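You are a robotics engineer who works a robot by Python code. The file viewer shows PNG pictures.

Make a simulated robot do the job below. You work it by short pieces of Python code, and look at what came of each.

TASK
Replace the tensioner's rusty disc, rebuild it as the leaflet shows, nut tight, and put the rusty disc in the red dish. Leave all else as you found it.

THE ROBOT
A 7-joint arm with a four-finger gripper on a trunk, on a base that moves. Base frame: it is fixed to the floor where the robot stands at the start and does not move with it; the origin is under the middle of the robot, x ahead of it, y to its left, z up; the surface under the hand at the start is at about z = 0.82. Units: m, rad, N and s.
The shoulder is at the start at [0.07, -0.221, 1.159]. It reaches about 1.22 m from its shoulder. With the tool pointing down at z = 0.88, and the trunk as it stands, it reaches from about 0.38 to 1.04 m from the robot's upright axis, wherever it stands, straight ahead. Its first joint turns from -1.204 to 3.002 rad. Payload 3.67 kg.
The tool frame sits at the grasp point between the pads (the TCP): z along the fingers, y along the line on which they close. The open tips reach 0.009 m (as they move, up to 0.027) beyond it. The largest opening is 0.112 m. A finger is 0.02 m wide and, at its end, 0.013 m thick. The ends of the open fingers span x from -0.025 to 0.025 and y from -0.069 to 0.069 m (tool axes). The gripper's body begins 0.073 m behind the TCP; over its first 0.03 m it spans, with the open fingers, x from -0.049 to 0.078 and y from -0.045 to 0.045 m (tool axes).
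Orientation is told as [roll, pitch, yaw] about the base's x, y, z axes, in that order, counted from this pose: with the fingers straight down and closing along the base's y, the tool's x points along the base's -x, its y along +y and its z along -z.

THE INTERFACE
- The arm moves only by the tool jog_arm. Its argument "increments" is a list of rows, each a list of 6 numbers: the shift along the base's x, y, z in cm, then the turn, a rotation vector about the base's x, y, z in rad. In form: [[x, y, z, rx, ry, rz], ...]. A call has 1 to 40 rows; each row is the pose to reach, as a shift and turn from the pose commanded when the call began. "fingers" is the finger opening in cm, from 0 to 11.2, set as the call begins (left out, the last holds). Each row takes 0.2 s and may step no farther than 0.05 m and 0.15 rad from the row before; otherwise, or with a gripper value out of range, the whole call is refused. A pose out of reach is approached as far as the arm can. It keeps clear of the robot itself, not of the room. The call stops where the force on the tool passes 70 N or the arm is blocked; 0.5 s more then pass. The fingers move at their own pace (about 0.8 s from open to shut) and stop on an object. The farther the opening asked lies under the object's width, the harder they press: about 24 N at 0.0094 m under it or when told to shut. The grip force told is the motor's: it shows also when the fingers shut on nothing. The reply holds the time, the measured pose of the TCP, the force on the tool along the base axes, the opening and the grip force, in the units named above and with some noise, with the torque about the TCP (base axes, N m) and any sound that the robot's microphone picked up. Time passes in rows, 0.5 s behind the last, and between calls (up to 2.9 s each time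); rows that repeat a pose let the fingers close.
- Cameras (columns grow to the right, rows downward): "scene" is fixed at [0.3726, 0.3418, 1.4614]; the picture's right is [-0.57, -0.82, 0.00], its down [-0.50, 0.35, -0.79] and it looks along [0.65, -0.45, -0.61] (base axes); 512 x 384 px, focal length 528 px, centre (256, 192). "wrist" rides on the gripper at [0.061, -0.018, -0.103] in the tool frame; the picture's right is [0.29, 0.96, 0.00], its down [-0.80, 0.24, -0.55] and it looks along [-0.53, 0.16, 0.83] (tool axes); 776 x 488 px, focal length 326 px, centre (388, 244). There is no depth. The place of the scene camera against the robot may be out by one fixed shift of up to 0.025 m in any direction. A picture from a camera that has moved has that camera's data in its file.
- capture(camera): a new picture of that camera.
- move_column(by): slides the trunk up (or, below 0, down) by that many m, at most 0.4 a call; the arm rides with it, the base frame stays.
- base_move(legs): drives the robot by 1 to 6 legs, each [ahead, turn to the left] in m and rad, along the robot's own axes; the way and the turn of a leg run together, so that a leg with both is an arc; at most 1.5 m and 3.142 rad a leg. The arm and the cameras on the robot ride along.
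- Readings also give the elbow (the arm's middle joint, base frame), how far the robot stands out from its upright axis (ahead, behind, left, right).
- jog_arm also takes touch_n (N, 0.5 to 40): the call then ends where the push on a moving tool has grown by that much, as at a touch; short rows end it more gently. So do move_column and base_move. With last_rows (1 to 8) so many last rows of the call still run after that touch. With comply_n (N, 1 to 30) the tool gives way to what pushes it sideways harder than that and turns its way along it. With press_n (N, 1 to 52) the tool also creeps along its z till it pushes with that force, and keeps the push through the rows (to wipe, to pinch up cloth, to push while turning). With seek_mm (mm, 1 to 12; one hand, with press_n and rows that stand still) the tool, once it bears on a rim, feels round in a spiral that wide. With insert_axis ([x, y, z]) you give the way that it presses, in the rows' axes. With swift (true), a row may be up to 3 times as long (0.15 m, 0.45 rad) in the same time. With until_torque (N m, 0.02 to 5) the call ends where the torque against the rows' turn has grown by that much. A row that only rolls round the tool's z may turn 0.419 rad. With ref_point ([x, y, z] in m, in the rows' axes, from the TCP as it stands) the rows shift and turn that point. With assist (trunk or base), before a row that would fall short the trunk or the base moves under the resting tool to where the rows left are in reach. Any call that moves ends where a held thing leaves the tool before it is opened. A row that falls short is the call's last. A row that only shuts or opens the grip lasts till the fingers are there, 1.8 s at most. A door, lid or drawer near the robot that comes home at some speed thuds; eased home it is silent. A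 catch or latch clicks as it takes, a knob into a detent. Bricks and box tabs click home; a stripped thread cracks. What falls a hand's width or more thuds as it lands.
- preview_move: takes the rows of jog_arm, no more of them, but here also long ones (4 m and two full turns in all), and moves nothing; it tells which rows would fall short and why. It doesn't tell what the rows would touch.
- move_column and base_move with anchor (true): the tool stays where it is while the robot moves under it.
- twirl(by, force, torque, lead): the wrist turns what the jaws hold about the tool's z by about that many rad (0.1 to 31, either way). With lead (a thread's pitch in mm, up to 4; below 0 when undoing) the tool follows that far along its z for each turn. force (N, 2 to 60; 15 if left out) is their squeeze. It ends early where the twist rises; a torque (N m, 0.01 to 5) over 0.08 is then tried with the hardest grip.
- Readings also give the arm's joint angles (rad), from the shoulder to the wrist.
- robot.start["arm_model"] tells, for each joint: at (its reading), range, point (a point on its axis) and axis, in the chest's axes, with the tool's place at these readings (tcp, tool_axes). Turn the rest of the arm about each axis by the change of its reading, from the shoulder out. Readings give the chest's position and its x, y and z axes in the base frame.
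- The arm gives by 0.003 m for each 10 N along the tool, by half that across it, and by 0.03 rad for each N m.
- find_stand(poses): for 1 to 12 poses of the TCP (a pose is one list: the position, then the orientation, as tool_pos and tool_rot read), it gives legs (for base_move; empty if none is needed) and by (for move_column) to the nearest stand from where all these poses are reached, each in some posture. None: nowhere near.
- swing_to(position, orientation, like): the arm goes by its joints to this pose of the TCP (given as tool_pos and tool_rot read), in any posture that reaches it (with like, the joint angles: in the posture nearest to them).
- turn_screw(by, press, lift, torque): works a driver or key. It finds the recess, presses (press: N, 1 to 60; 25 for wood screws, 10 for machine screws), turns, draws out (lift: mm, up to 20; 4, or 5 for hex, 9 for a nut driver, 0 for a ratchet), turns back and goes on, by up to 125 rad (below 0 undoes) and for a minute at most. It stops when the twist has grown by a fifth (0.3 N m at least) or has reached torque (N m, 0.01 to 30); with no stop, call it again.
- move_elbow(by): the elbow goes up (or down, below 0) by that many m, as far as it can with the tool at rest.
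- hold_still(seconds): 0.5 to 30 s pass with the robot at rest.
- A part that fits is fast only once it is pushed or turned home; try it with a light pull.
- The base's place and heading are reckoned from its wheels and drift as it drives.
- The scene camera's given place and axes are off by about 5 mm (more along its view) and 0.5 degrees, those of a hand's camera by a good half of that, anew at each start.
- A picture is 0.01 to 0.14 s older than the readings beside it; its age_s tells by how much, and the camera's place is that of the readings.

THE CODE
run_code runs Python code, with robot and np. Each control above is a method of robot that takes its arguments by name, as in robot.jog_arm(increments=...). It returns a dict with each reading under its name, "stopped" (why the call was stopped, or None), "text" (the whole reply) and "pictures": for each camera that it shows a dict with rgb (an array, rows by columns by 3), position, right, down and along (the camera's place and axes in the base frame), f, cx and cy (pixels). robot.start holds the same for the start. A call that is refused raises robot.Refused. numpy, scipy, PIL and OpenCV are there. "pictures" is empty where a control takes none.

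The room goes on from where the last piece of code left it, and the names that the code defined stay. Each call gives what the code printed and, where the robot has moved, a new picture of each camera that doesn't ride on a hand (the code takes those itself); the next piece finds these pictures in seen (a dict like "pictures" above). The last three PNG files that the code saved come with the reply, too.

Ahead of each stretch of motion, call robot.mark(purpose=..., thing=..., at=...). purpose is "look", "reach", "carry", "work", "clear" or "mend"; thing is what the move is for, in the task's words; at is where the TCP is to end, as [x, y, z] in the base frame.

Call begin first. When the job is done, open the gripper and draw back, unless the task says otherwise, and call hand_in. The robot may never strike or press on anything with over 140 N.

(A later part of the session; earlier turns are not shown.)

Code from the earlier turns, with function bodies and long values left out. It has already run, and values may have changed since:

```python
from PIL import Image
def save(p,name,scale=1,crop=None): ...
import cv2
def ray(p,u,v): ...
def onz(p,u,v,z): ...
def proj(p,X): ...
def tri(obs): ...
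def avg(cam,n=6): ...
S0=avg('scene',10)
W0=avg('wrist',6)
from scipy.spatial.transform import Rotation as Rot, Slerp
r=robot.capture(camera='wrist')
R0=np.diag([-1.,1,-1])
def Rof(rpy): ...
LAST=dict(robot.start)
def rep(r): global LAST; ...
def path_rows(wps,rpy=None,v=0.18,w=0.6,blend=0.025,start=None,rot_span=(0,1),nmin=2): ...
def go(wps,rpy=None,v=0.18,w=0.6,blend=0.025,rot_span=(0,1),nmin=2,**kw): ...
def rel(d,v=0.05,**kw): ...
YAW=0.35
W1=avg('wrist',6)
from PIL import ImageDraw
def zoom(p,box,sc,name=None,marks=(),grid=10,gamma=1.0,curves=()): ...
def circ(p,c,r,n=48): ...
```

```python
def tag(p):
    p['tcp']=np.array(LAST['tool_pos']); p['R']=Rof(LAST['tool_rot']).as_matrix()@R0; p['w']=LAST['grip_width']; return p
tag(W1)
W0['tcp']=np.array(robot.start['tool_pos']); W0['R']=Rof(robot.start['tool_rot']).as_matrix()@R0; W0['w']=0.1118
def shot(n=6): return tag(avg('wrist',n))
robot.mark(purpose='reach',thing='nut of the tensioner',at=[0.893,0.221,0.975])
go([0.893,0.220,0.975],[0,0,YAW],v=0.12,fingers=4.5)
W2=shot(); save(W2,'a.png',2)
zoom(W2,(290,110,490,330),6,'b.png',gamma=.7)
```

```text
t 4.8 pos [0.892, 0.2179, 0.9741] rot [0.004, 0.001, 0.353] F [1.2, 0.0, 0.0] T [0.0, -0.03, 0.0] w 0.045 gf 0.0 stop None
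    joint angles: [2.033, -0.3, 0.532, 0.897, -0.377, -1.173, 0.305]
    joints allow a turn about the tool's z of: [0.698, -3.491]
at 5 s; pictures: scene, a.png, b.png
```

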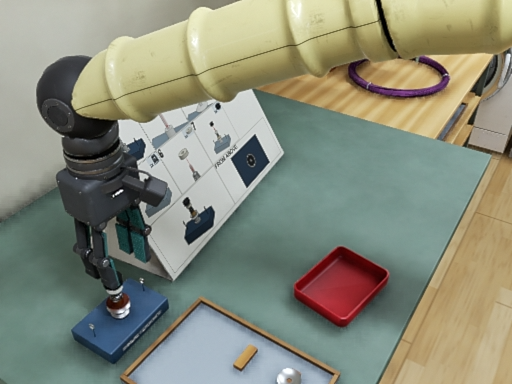

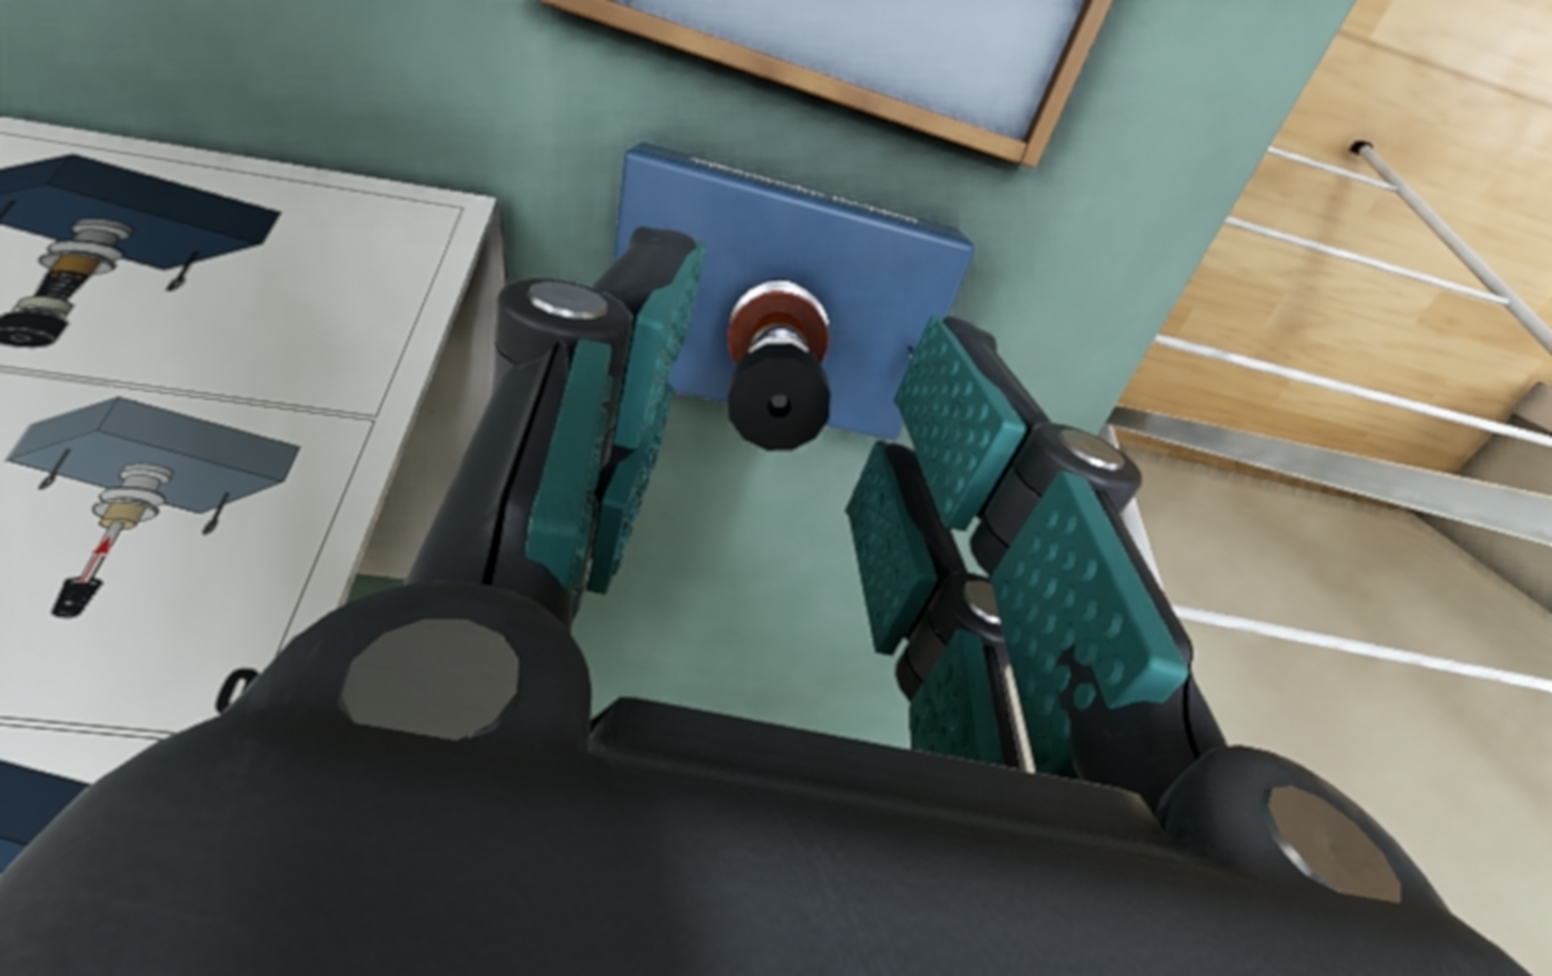

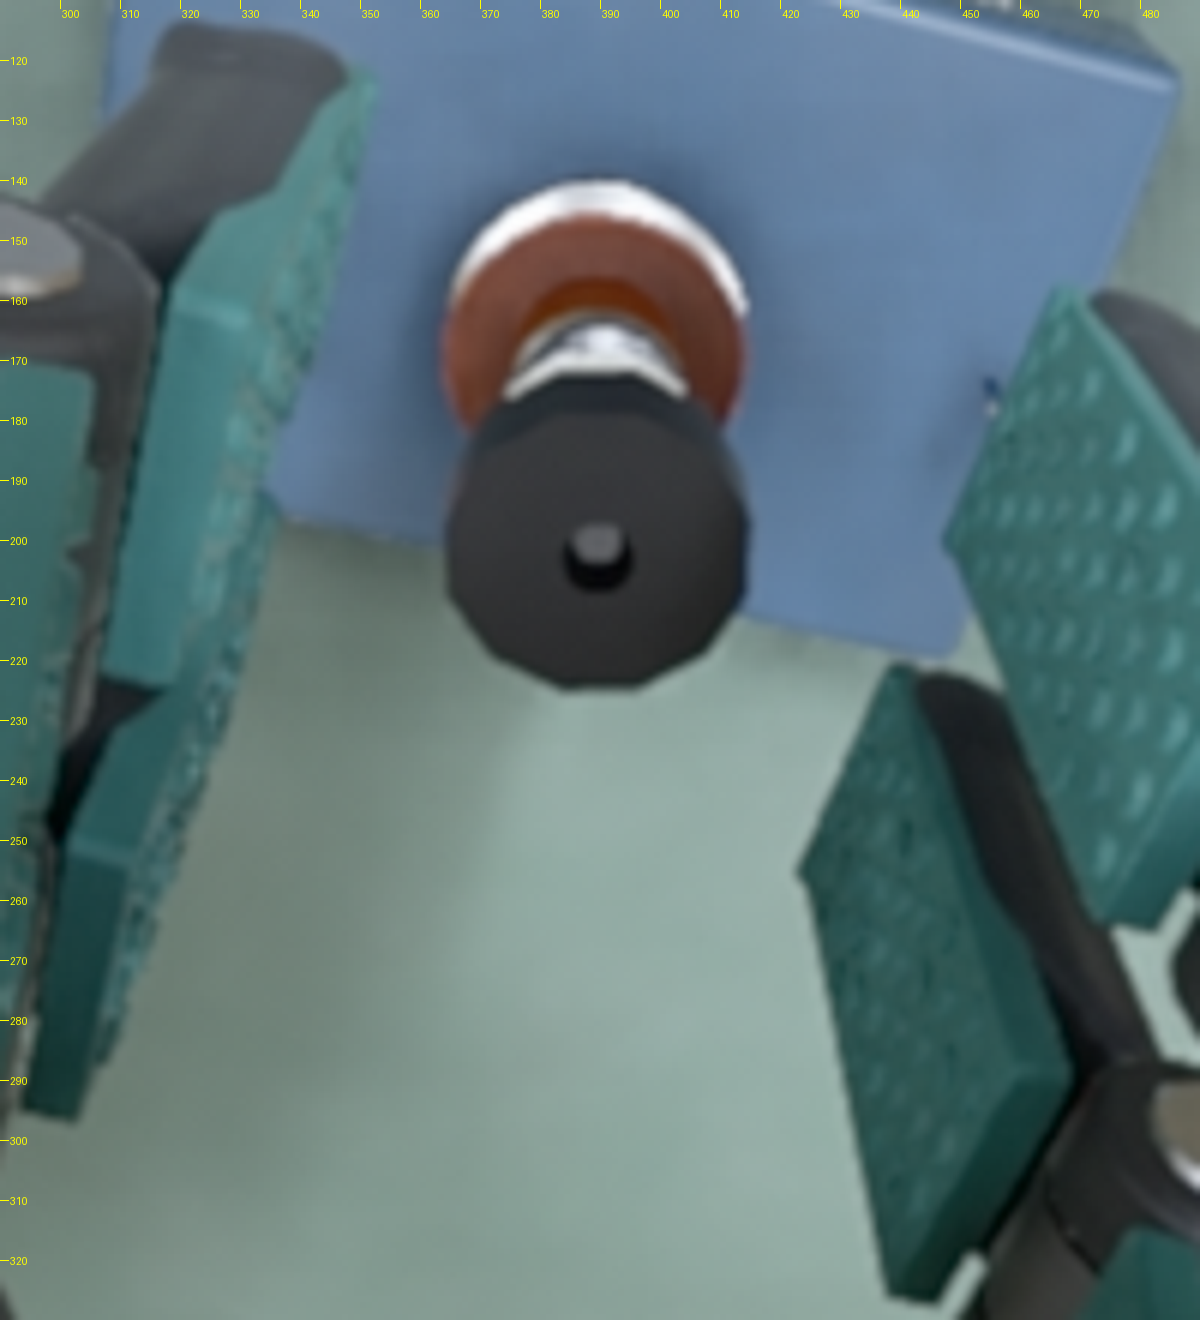

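```python
for p in (W0,W1,W2):
    print(p['R'].T@(p['position']-p['tcp']), p['R'].T@p['right'],p['R'].T@p['down'],p['R'].T@p['along'])
print(tri([(W1,360,286.2),(W2,389.7,202.5)]))
print(tri([(W1,360,286.2),(W2,389.7,202.5),(S0,60+468/9,255+205/9)]))
def side(ims,name):
    W=sum(i.width for i in ims);Hh=max(i.height for i in ims);o=Image.new('RGB',(W,Hh));x=0
    for i in ims: o.paste(i,(x,0));x+=i.width
    o.save(name)
side([zoom(W0,(200,90,260,250),7,gamma=.7),zoom(W0,(485,190,585,350),7,gamma=.7)],'a.png')
side([zoom(W1,(280,100,340,260),7,gamma=.7),zoom(W1,(430,155,530,315),7,gamma=.7)],'b.png')
```

```text
[ 0.0605 -0.0187 -0.1035] [ 0.291   0.9567 -0.0008] [-0.7973  0.242  -0.553 ] [-0.5289  0.1615  0.8331]
[ 0.0607 -0.0193 -0.1024] [0.2886 0.9574 0.0013] [-0.797   0.2409 -0.5539] [-0.5307  0.1587  0.8326]
[ 0.0618 -0.0187 -0.1044] [0.289  0.9573 0.0021] [-0.7966  0.2416 -0.5542] [-0.5311  0.1584  0.8324]
(array([0.9012, 0.2252, 0.9244]), [array([0.5, 0.2]), array([-0.7, -0.3])])
(array([0.8945, 0.2204, 0.935 ]), [array([-1.1,  1.4]), array([-0.3, -5.9]), array([-1.6, -0.3])])
at 5 s; pictures: a.png, b.png
```

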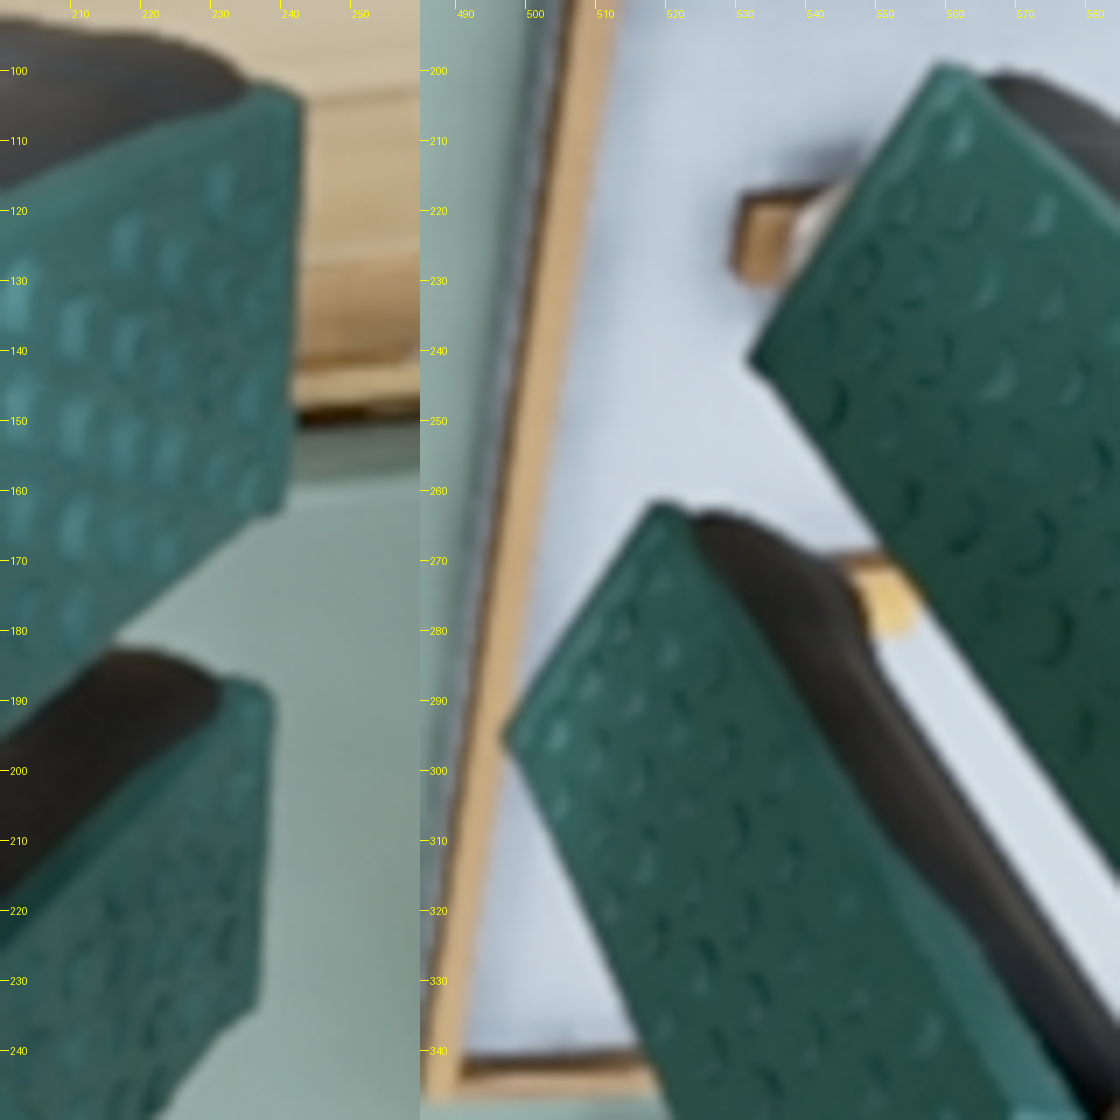

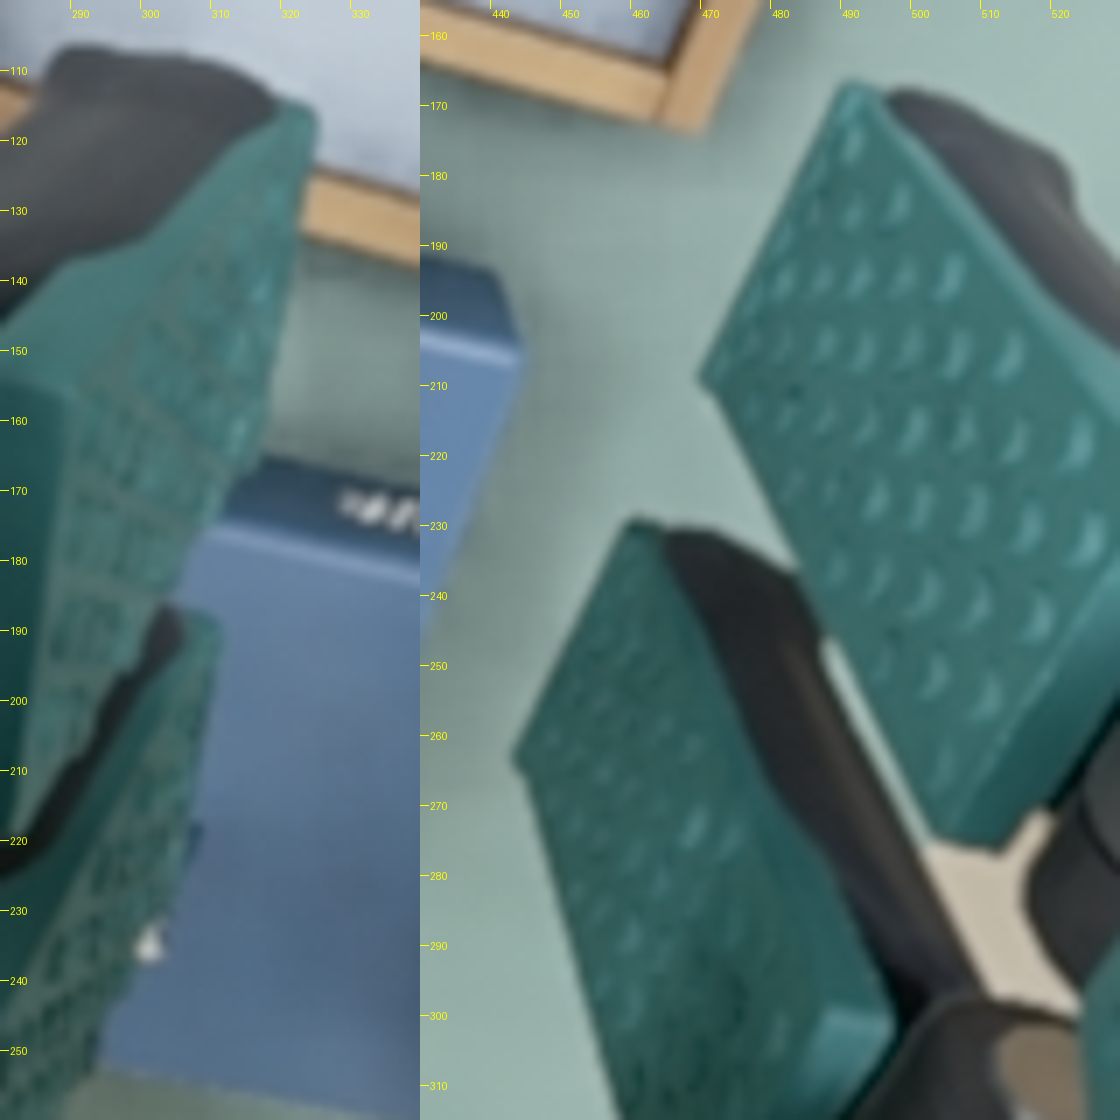

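```python
from scipy.optimize import least_squares
obsF=[(0,0.1118,[(-1,0,243.3,103),(-1,1,240.7,163),(-1,2,239,188),(-1,3,236.7,234),(1,0,558.5,198.3),(1,1,531.3,241.5),(1,2,518,261),(1,3,496.3,295.7)]),
(1,0.0651,[(-1,0,325.7,115.3),(-1,1,316.5,167),(-1,2,312,188.5),(1,0,490,166),(1,1,469.3,209),(1,2,459.5,228.5),(1,3,442.7,264)]),
(2,0.045,[(-1,0,353.5,122.5),(-1,2,337,193.5),(1,0,466,157),(1,1,446.7,200),(1,2,438,220),(1,3,422.5,255.5)])]
Ws=[W0,W1,W2]
c_nom=np.mean([p['R'].T@(p['position']-p['tcp']) for p in Ws],0)
def camR(p): return Rot.from_matrix(np.c_[p['right'],p['down'],p['along']]).as_matrix()
Rc_nom=Rot.from_matrix(np.mean([p['R'].T@camR(p) for p in Ws],0)).as_matrix()
print(c_nom); c_nom=np.array([0.061,-0.0184,-0.1032])
def resF(x):
    c=c_nom+x[:3]; Rc=Rot.from_rotvec(x[3:6]).as_matrix()@Rc_nom; out=[]
    xs=[x[9],x[10],-x[10],-x[9]]
    for i,w,L in obsF:
        for s,k,u,v in L:
            d=Rc.T@(np.array([xs[k],s*(w/2+x[11]),x[6+i]])-c)
            out+=[(388+325.8*d[0]/d[2]-u)/.5,(244+325.8*d[1]/d[2]-v)/.5]
    return np.r_[out,x[:3]/.003,x[3:6]/.005,(x[9]-.025)/.0005,(x[10]-.005)/.0005,x[11]/.0007,(x[6]-.009)/.0007]
f=least_squares(resF,np.r_[np.zeros(6),.009,.02,.025,.025,.005,0],x_scale=.001)
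print(f.x*1000, np.round(f.fun,1)); print(np.sqrt(np.diag(np.linalg.inv(f.jac.T@f.jac)))*1000)
```

```text
[ 0.061  -0.0189 -0.1034]
[-4.7425 -0.2873  3.4541  0.0407  3.1331  1.4266  8.8119 23.7085 25.9985
 24.8521  4.9701  0.1527] [ 0.8  0.5 -0.3 -0.4  0.4  1.1  0.2 -0.5  1.3 -0.4 -0.8  0.5  0.8  0.1
 -0.4 -0.5 -0.1  0.2 -0.7 -1.1 -0.   0.9  0.9 -0.1 -0.3  0.6  0.4  0.2
 -0.  -1.4 -0.2 -0.5 -0.2 -0.8 -0.6 -0.4 -0.7  1.5 -0.5  0.6 -0.5 -0.1
 -1.6 -0.1  1.2  0.   0.6  0.3 -0.3 -0.1  0.2 -0.3]
[0.4275 0.5066 0.802  3.2996 3.6824 1.5707 0.6821 0.7368 0.759  0.1052
 0.0684 0.1508]
at 5 s; pictures: none, as the robot has not moved
```

```python
cal=f.x.copy()
c_true=c_nom+cal[:3]; Rc_true=Rot.from_rotvec(cal[3:6]).as_matrix()@Rc_nom
ALL=[]
def fix(p):
    if 'raw' not in p:
        p['raw']={k:np.array(p[k]) for k in ('position','right','down','along')}; ALL.append(p)
    Rt=camR(p['raw'])@Rc_nom.T; T=p['raw']['position']-Rt@c_nom
    p['Rt']=Rt;p['T']=T
    p['position']=T+Rt@c_true; M=Rt@Rc_true
    p['right'],p['down'],p['along']=M[:,0],M[:,1],M[:,2]
    return p
for p in Ws: fix(p); print(p['T'],p['tcp'],Rot.from_matrix(p['Rt']@R0).as_euler('xyz'))
def shot(n=6):
    p=fix(tag(avg('wrist',n))); print('T',p['T'],'rpy',Rot.from_matrix(p['Rt']@R0).as_euler('xyz')); return p
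N,e=tri([(W1,360,286.2),(W2,389.7,202.5)]);print('nut top',N,e)
print('base corner',tri([(W1,445,206.5),(W2,486.5,124.5)]))
print('base corner far',tri([(W1,837/2,550/2),(W2,448,220)]))
print('tray corner',tri([(W1,470,174),(W2,1037/2,166/2)]))
print('tray corner',tri([(W0,485.5,347.3),(W1,520/2,231/2)]))
D,e=tri([(W1,364.3,246.5),(W2,388.8,168.5)]);print('disc',D,e)
ims=[]
for p,box in ((W1,(325,205,405,310)),(W2,(350,130,430,235))):
    cs=[circ(p,N,.0125),circ(p,N-[0,0,.010],.0125),circ(p,[N[0],N[1],D[2]],.015)]
    ims.append(zoom(p,box,9,gamma=.7,curves=cs))
side(ims,'a.png')
```

```text
[ 0.6278 -0.1025  1.0234] [ 0.6274 -0.1024  1.0232] [ 0.0013  0.0003 -0.0005]
[0.8251 0.1912 0.9875] [0.8244 0.192  0.9883] [ 0.0017 -0.0013  0.351 ]
[0.8915 0.2172 0.9754] [0.892  0.2179 0.9741] [0.003  0.0001 0.3524]
nut top [0.9056 0.2265 0.9202] [array([0.7, 0.2]), array([-0.8, -0.3])]
base corner (array([0.8483, 0.2659, 0.8465]), [array([0.6, 0.3]), array([-0.7, -0.3])])
base corner far (array([0.9204, 0.2983, 0.8406]), [array([0.6, 0.3]), array([-0.7, -0.4])])
tray corner (array([0.8173, 0.2669, 0.8368]), [array([0.8, 0.4]), array([-0.9, -0.4])])
tray corner (array([0.8797, 0.1104, 0.8308]), [array([ 0.1, -0.1]), array([-0.1,  0.1])])
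disc [0.9045 0.2256 0.8742] [array([0.3, 0.1]), array([-0.3, -0.1])]
at 5 s; pictures: a.png
```

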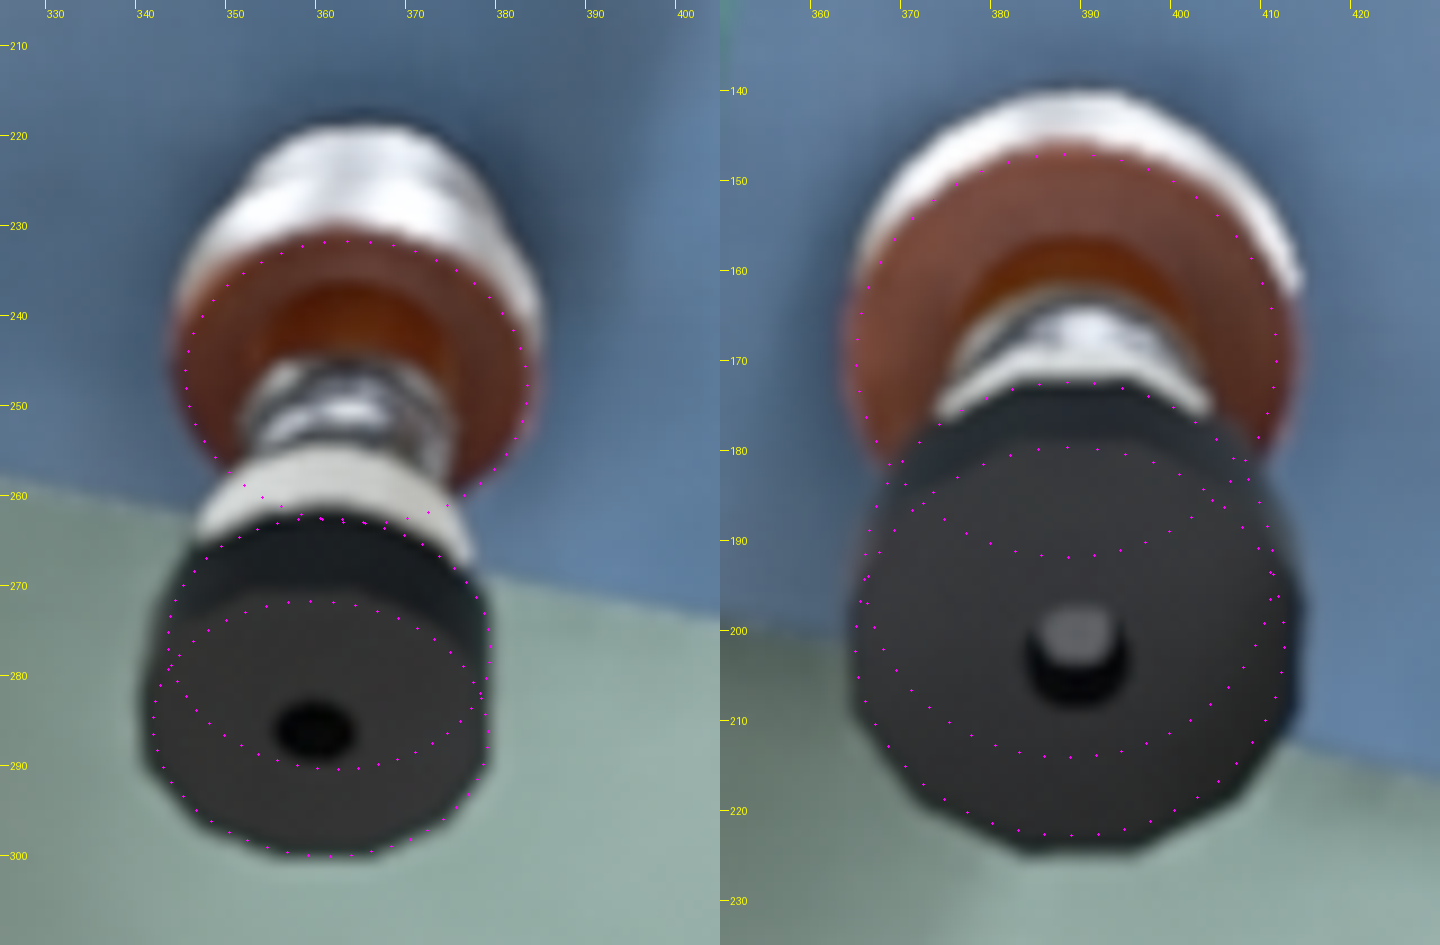

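```python
p=shot(1)
robot.mark(purpose='reach',thing='nut of the tensioner',at=[0.9045,0.226,0.953])
go([0.9045,0.226,0.953],[0,0,YAW],v=0.05,fingers=3.8)
W3=shot()
zoom(W3,(300,130,480,290),7,'b.png',gamma=.7,marks=[proj(W3,N)],curves=[circ(W3,N,.013)])
```

```text
T [0.8915 0.2172 0.9754] rpy [0.003  0.0001 0.3524]
t 6.1 pos [0.9067, 0.2276, 0.9526] rot [-0.006, -0.004, 0.352] F [0.4, -1.0, 0.8] T [-0.02, 0.03, -0.02] w 0.038 gf 0.0 stop None
    joint angles: [1.97, -0.328, 0.513, 0.801, -0.384, -1.197, 0.295]
    joints allow a turn about the tool's z of: [0.524, -3.491]
T [0.905  0.2261 0.9545] rpy [-0.0056 -0.0016  0.3489]
at 6 s; pictures: scene, b.png
```

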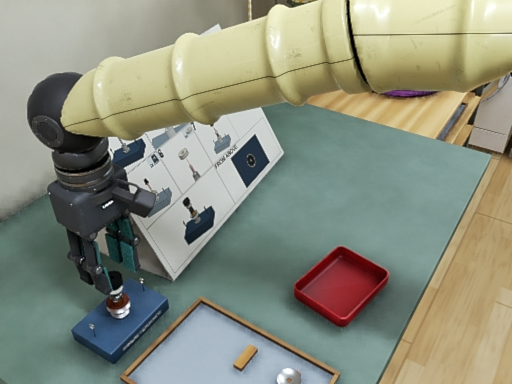

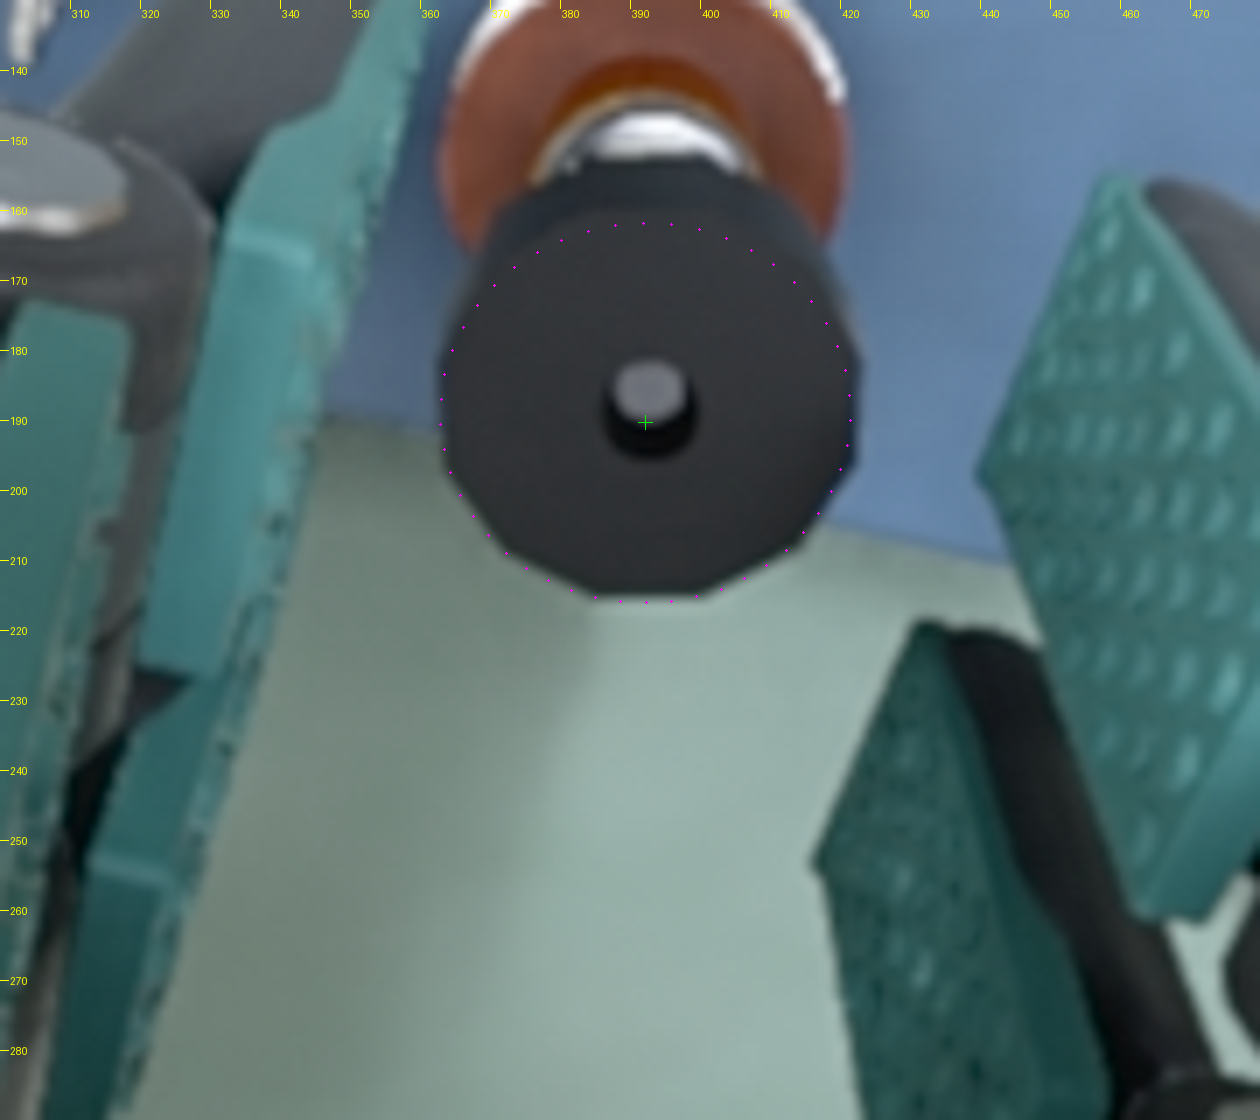

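```python
N,e=tri([(W1,360,286.2),(W2,389.7,202.5),(W3,392.8,188.8)]);print('nut top',N,e)
print(tri([(W1,360,286.2),(W3,392.8,188.8)]))
D,e=tri([(W1,364.3,246.5),(W2,388.8,168.5),(W3,392,153)]);print('disc',D,e)
for z in (.922,.920,.918,.916,.914): print(onz(W3,392.7,185.7,z),onz(W2,389.6,200,z))
def pose():
    p=robot.capture(camera='wrist')['pictures']['wrist']
    Rt=camR(p)@Rc_nom.T; return np.array(p['position'])-Rt@c_nom, Rot.from_matrix(Rt@R0).as_euler('xyz')
def go(wps,rpy=None,v=0.18,w=0.6,blend=0.025,rot_span=(0,1),nmin=2,hold=0,**kw):
    if np.ndim(wps)==1: wps=[wps]
    rows=path_rows(wps,rpy,v,w,blend,pose(),rot_span,nmin)
    r=rep(robot.jog_arm(increments=rows+[rows[-1]]*hold,**kw)); print('    pose',*pose()); return r
def rel(d,v=0.05,**kw): return go(pose()[0]+np.array(d),v=v,**kw)
def grip(cm,n=1,**kw):
    r=rep(robot.jog_arm(increments=[[0]*6]*n,fingers=cm,**kw)); print('    pose',*pose()); return r
save(W3,'a.png',2)
```

```text
nut top [0.9047 0.226  0.9214] [array([0.7, 0.3]), array([-0.6, -1. ]), array([-0.3,  0.7])]
(array([0.9043, 0.2255, 0.9219]), [array([0.4, 0.1]), array([-0.6, -0.2])])
disc [0.9038 0.2252 0.8755] [array([0.2, 0.1]), array([-0.2, -0.6]), array([-0.1,  0.5])]
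[0.903  0.2248 0.922 ] [0.9036 0.2255 0.922 ]
[0.9037 0.2253 0.92  ] [0.9044 0.2261 0.92  ]
[0.9044 0.2259 0.918 ] [0.9052 0.2266 0.918 ]
[0.9051 0.2264 0.916 ] [0.9059 0.2272 0.916 ]
[0.9058 0.2269 0.914 ] [0.9067 0.2278 0.914 ]
at 6 s; pictures: a.png
```

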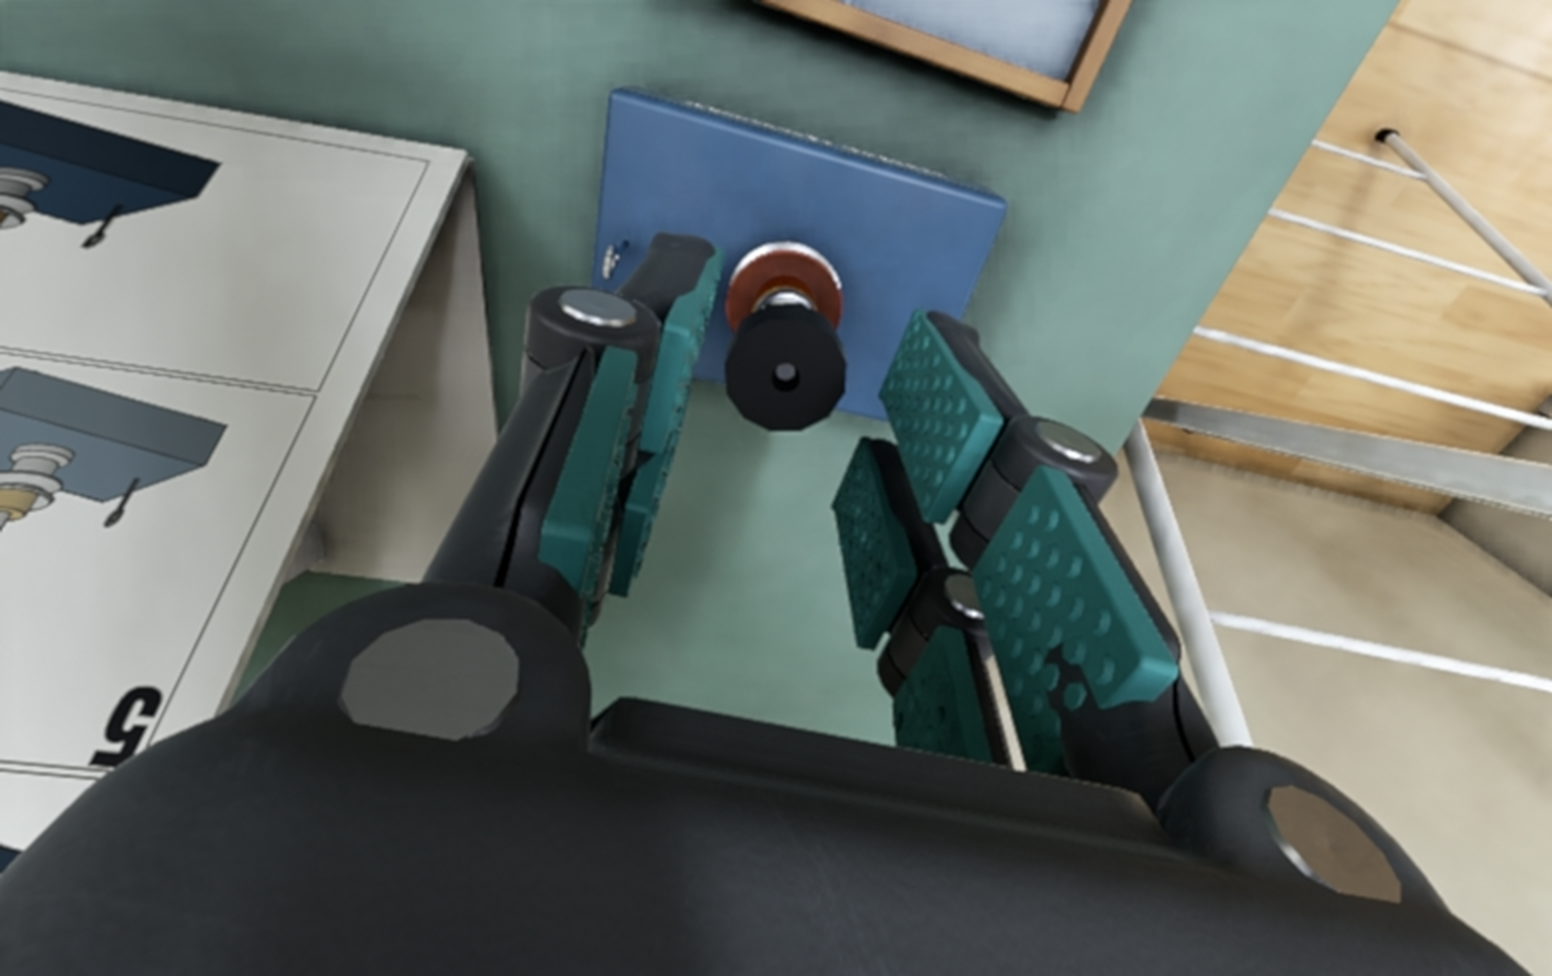

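```python
AX=np.array([0.9044,0.2257])
robot.mark(purpose='reach',thing='nut of the tensioner',at=[*AX,0.9395])
go([*AX,0.9395],[0,0,YAW],v=0.04,fingers=3.4)
W4=shot()
zoom(W4,(300,110,480,270),7,'b.png',gamma=.7,marks=[proj(W4,N),proj(W4,W4['T']+W4['Rt']@[0,0,W4['T'][2]-N[2]])],curves=[circ(W4,N,.013)])
```

```text
t 7.0 pos [0.9072, 0.2263, 0.9404] rot [0.003, 0.002, 0.35] F [0.3, -0.1, -0.1] T [-0.04, 0.0, 0.01] w 0.0341 gf 0.1 stop None
    joint angles: [1.955, -0.328, 0.51, 0.803, -0.382, -1.187, 0.291]
    joints allow a turn about the tool's z of: [0.698, -3.491]
    pose [0.9067 0.2265 0.9412] [0.0032 0.0039 0.3498]
T [0.9067 0.2265 0.9412] rpy [0.0032 0.0039 0.3498]
at 7 s; pictures: scene, b.png
```

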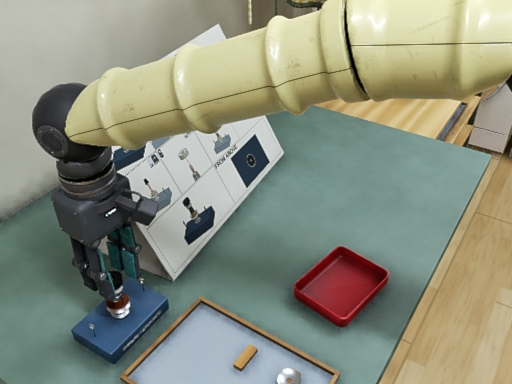

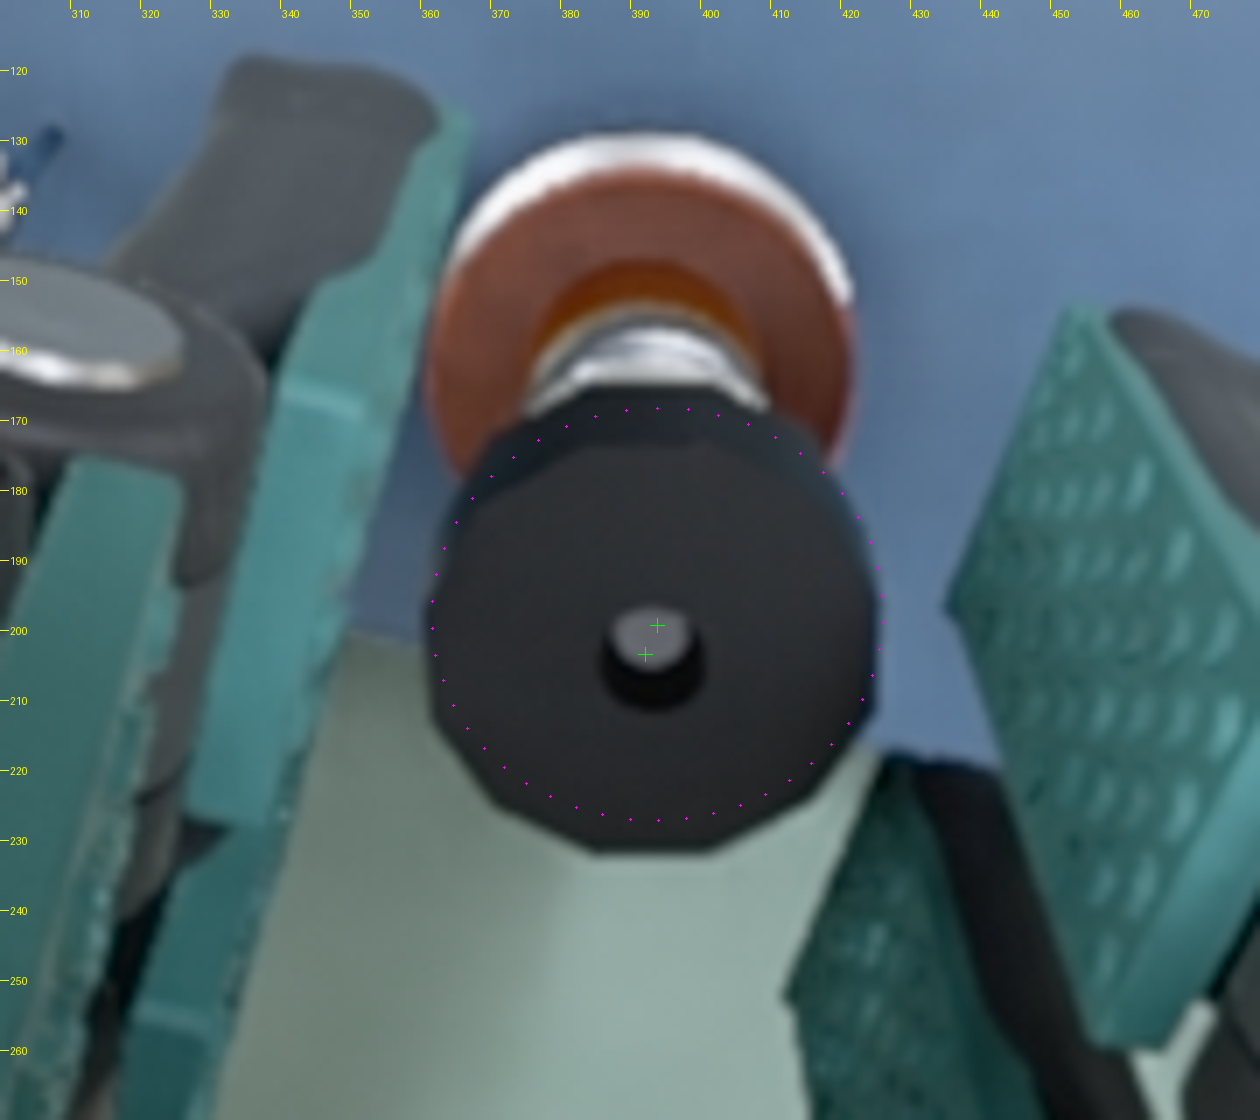

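```python
AM=robot.start['arm_model']
def fk(q,chest=None):
    P=np.array(AM['tcp']);M=np.array(AM['tool_axes']).T
    for i in range(6,-1,-1):
        a=np.array(AM['axis'][i]);Rr=Rot.from_rotvec(a/np.linalg.norm(a)*(q[i]-AM['at'][i])).as_matrix();o=np.array(AM['point'][i])
        P=o+Rr@(P-o);M=Rr@M
    return P+(np.array([0.0004,0.0003,1.1586]) if chest is None else chest),Rot.from_matrix(M@R0).as_euler('xyz')
for q in ([2.665, 0.056, 0.295, 2.065, -0.302, -0.651, 0.482],[2.218, -0.267, 0.51, 1.22, -0.298, -1.016, 0.326],[2.033, -0.3, 0.532, 0.897, -0.377, -1.173, 0.305],[1.97, -0.328, 0.513, 0.801, -0.384, -1.197, 0.295],[1.955, -0.328, 0.51, 0.803, -0.382, -1.187, 0.291]): print(*fk(q))
print(LAST['text'])
W4b=shot()
print(np.abs(W4b['rgb']-W4['rgb']).mean(), cv2.phaseCorrelate(W4['rgb'][140:250,355:432].mean(2),W4b['rgb'][140:250,355:432].mean(2)))
```

```text
[ 0.6277 -0.1005  1.0229] [ 0.0008 -0.0013  0.0008]
[0.8245 0.1926 0.9881] [0.0008 0.0005 0.351 ]
[0.8921 0.2182 0.9726] [0.0006 0.0024 0.3521]
[0.9077 0.227  0.9537] [-0.0059 -0.0025  0.3498]
[0.9059 0.2272 0.9399] [0.0009 0.0044 0.3527]
t: 7.0
tool_pos: [0.9072, 0.2263, 0.9404]
tool_rot: [0.003, 0.002, 0.35]
contact_force: [0.3, -0.1, -0.1]
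wrist_torque: [-0.04, 0.0, 0.01]
grip_width: 0.0341
gripper_force: 0.1
joint angles: [1.955, -0.328, 0.51, 0.803, -0.382, -1.187, 0.291]
elbow: [0.5334, -0.0379, 1.3109]
joints allow a turn about the tool's z of: [0.698, -3.491]
trunk travel left (down, up): [-0.607, 0.233]
robot x, y, heading: [0.0027, 0.0005, -0.0]
stands out: [0.972, 0.28, 0.3, 0.307]
chest position: [0.0, -0.0007, 1.1587]
chest axes: [[1.0, 0.0, -0.0005], [0.0, 1.0, 0.0001], [0.0005, -0.0001, 1.0]]
T [0.9067 0.2265 0.9412] rpy [0.0032 0.0039 0.3498]
0.5113906434848741 ((0.009942504218095394, -0.003776348556222331), 1.001551247308296)
at 7 s; pictures: none, as the robot has not moved
```

```python
robot.mark(purpose='work',thing='nut of the tensioner (undo)',at=[*AX,0.941])
r=rep(robot.twirl(by=-6.28,force=15,lead=-1.0))
W5=shot(); save(W5,'a.png',2)
zoom(W5,(300,110,480,270),7,'b.png',gamma=.7,marks=[proj(W5,N)])
```

```text
t 23.5 pos [0.9062, 0.2269, 0.9426] rot [0.01, -0.012, -2.9] F [-0.2, 0.5, -0.1] T [-0.02, -0.01, 0.0] w 0.0371 gf 0.0 stop None
    mean force: [-0.79, 0.03, -1.21]
    joint angles: [1.686, -0.134, 1.304, 0.782, -1.288, -1.471, -2.498]
    fingers rolled: -6.283
    strokes: 3
T [0.9063 0.2272 0.9413] rpy [ 0.0119 -0.0128 -2.9006]
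at 24 s; pictures: scene, a.png, b.png
```

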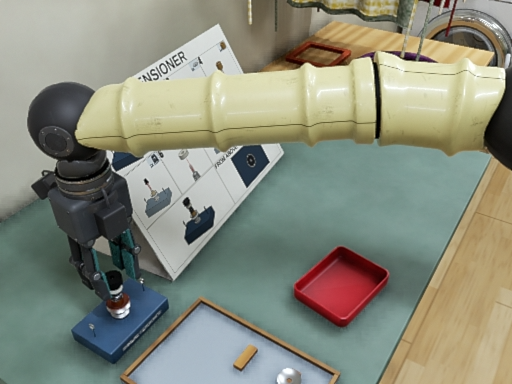

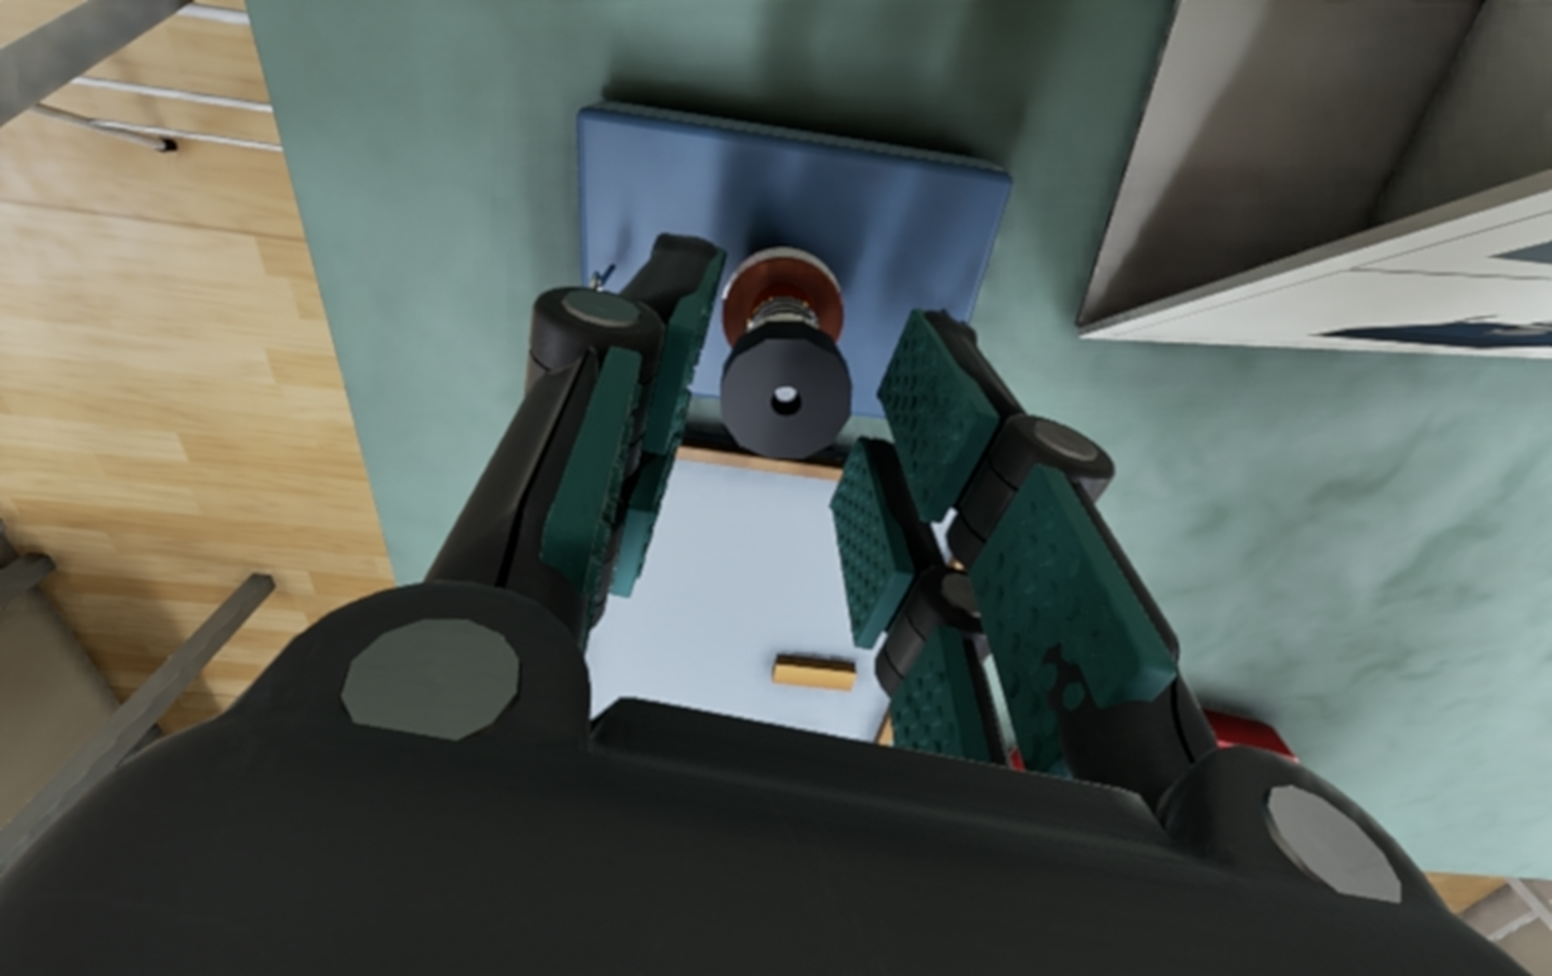

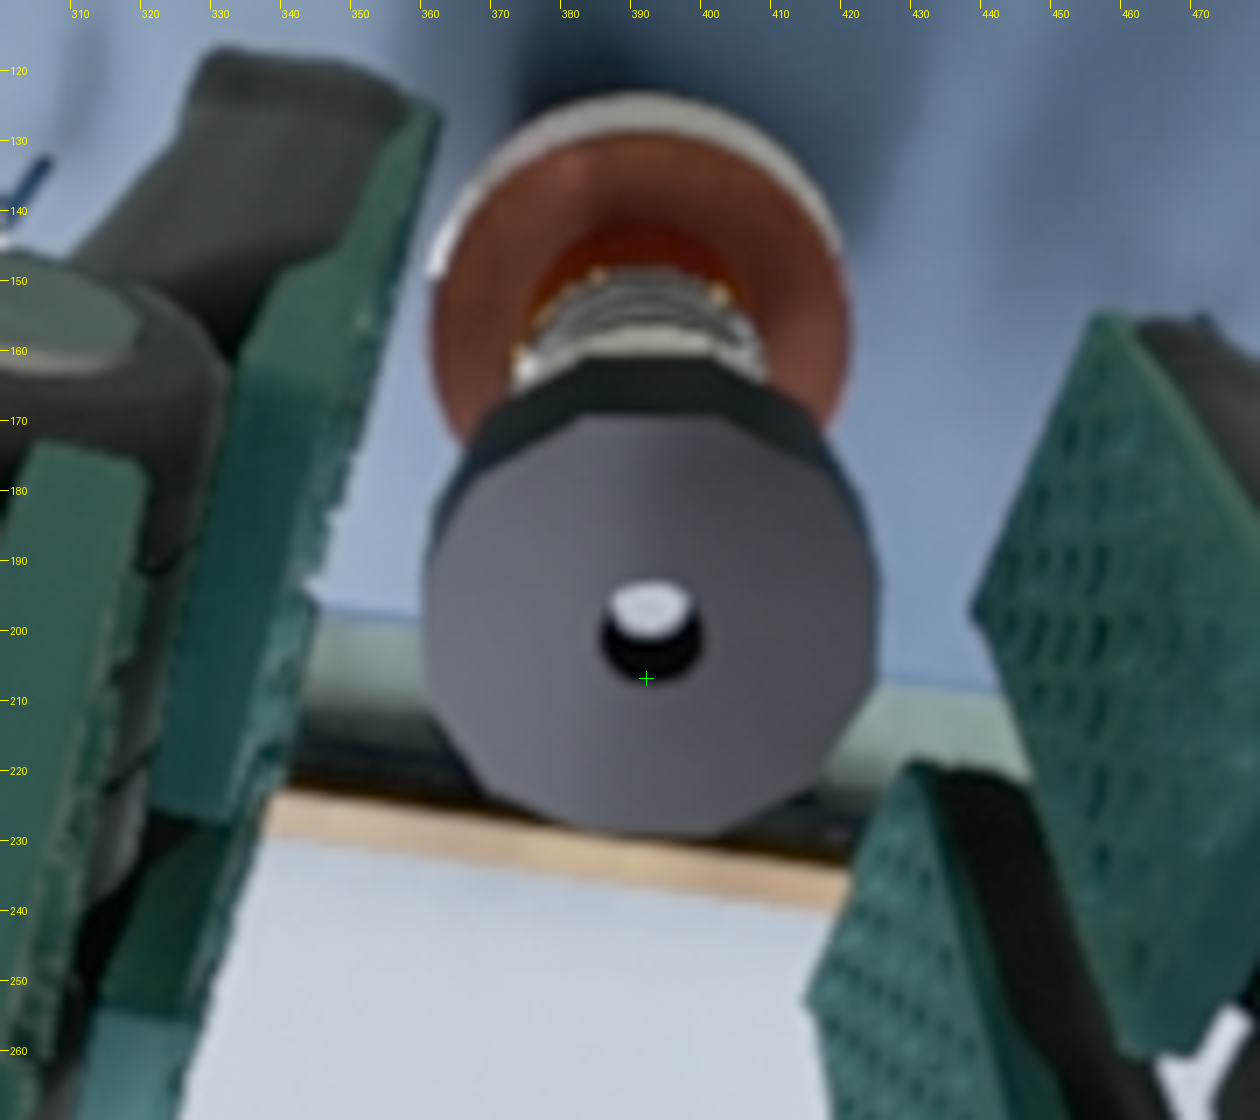

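```python
def baseshift():
    s=avg('scene',4); a=S0['rgb'][318:368,68:150].mean(2); b=s['rgb'][318:368,68:150].mean(2)
    print('base shift px',cv2.phaseCorrelate(a,b)); return s
baseshift()
r=rep(robot.twirl(by=-31,force=15,lead=-1.0))
W6=shot(); save(W6,'a.png',2); baseshift()
zoom(W6,(300,110,480,270),7,'b.png',gamma=.7)
```

```text
base shift px ((-0.034627212396920015, 0.018780636501688264), 1.005057660741538)
t 83.6 pos [0.9075, 0.2295, 0.9512] rot [0.024, -0.016, -2.698] F [-0.8, -1.0, 0.4] T [0.0, -0.01, 0.04] w 0.0237 gf 23.6 stop it has come off its thread and is still held
    joint angles: [1.689, -0.141, 1.318, 0.771, -1.309, -1.492, -2.698]
    fingers rolled: -22.183
    strokes: 8
    stopped: it has come off its thread and is still held
T [0.9052 0.2285 0.9504] rpy [ 0.0227 -0.0161 -2.6996]
base shift px ((0.14976746516650508, -0.0457471069869122), 0.9974735680896021)
at 84 s; pictures: scene, a.png, b.png
```

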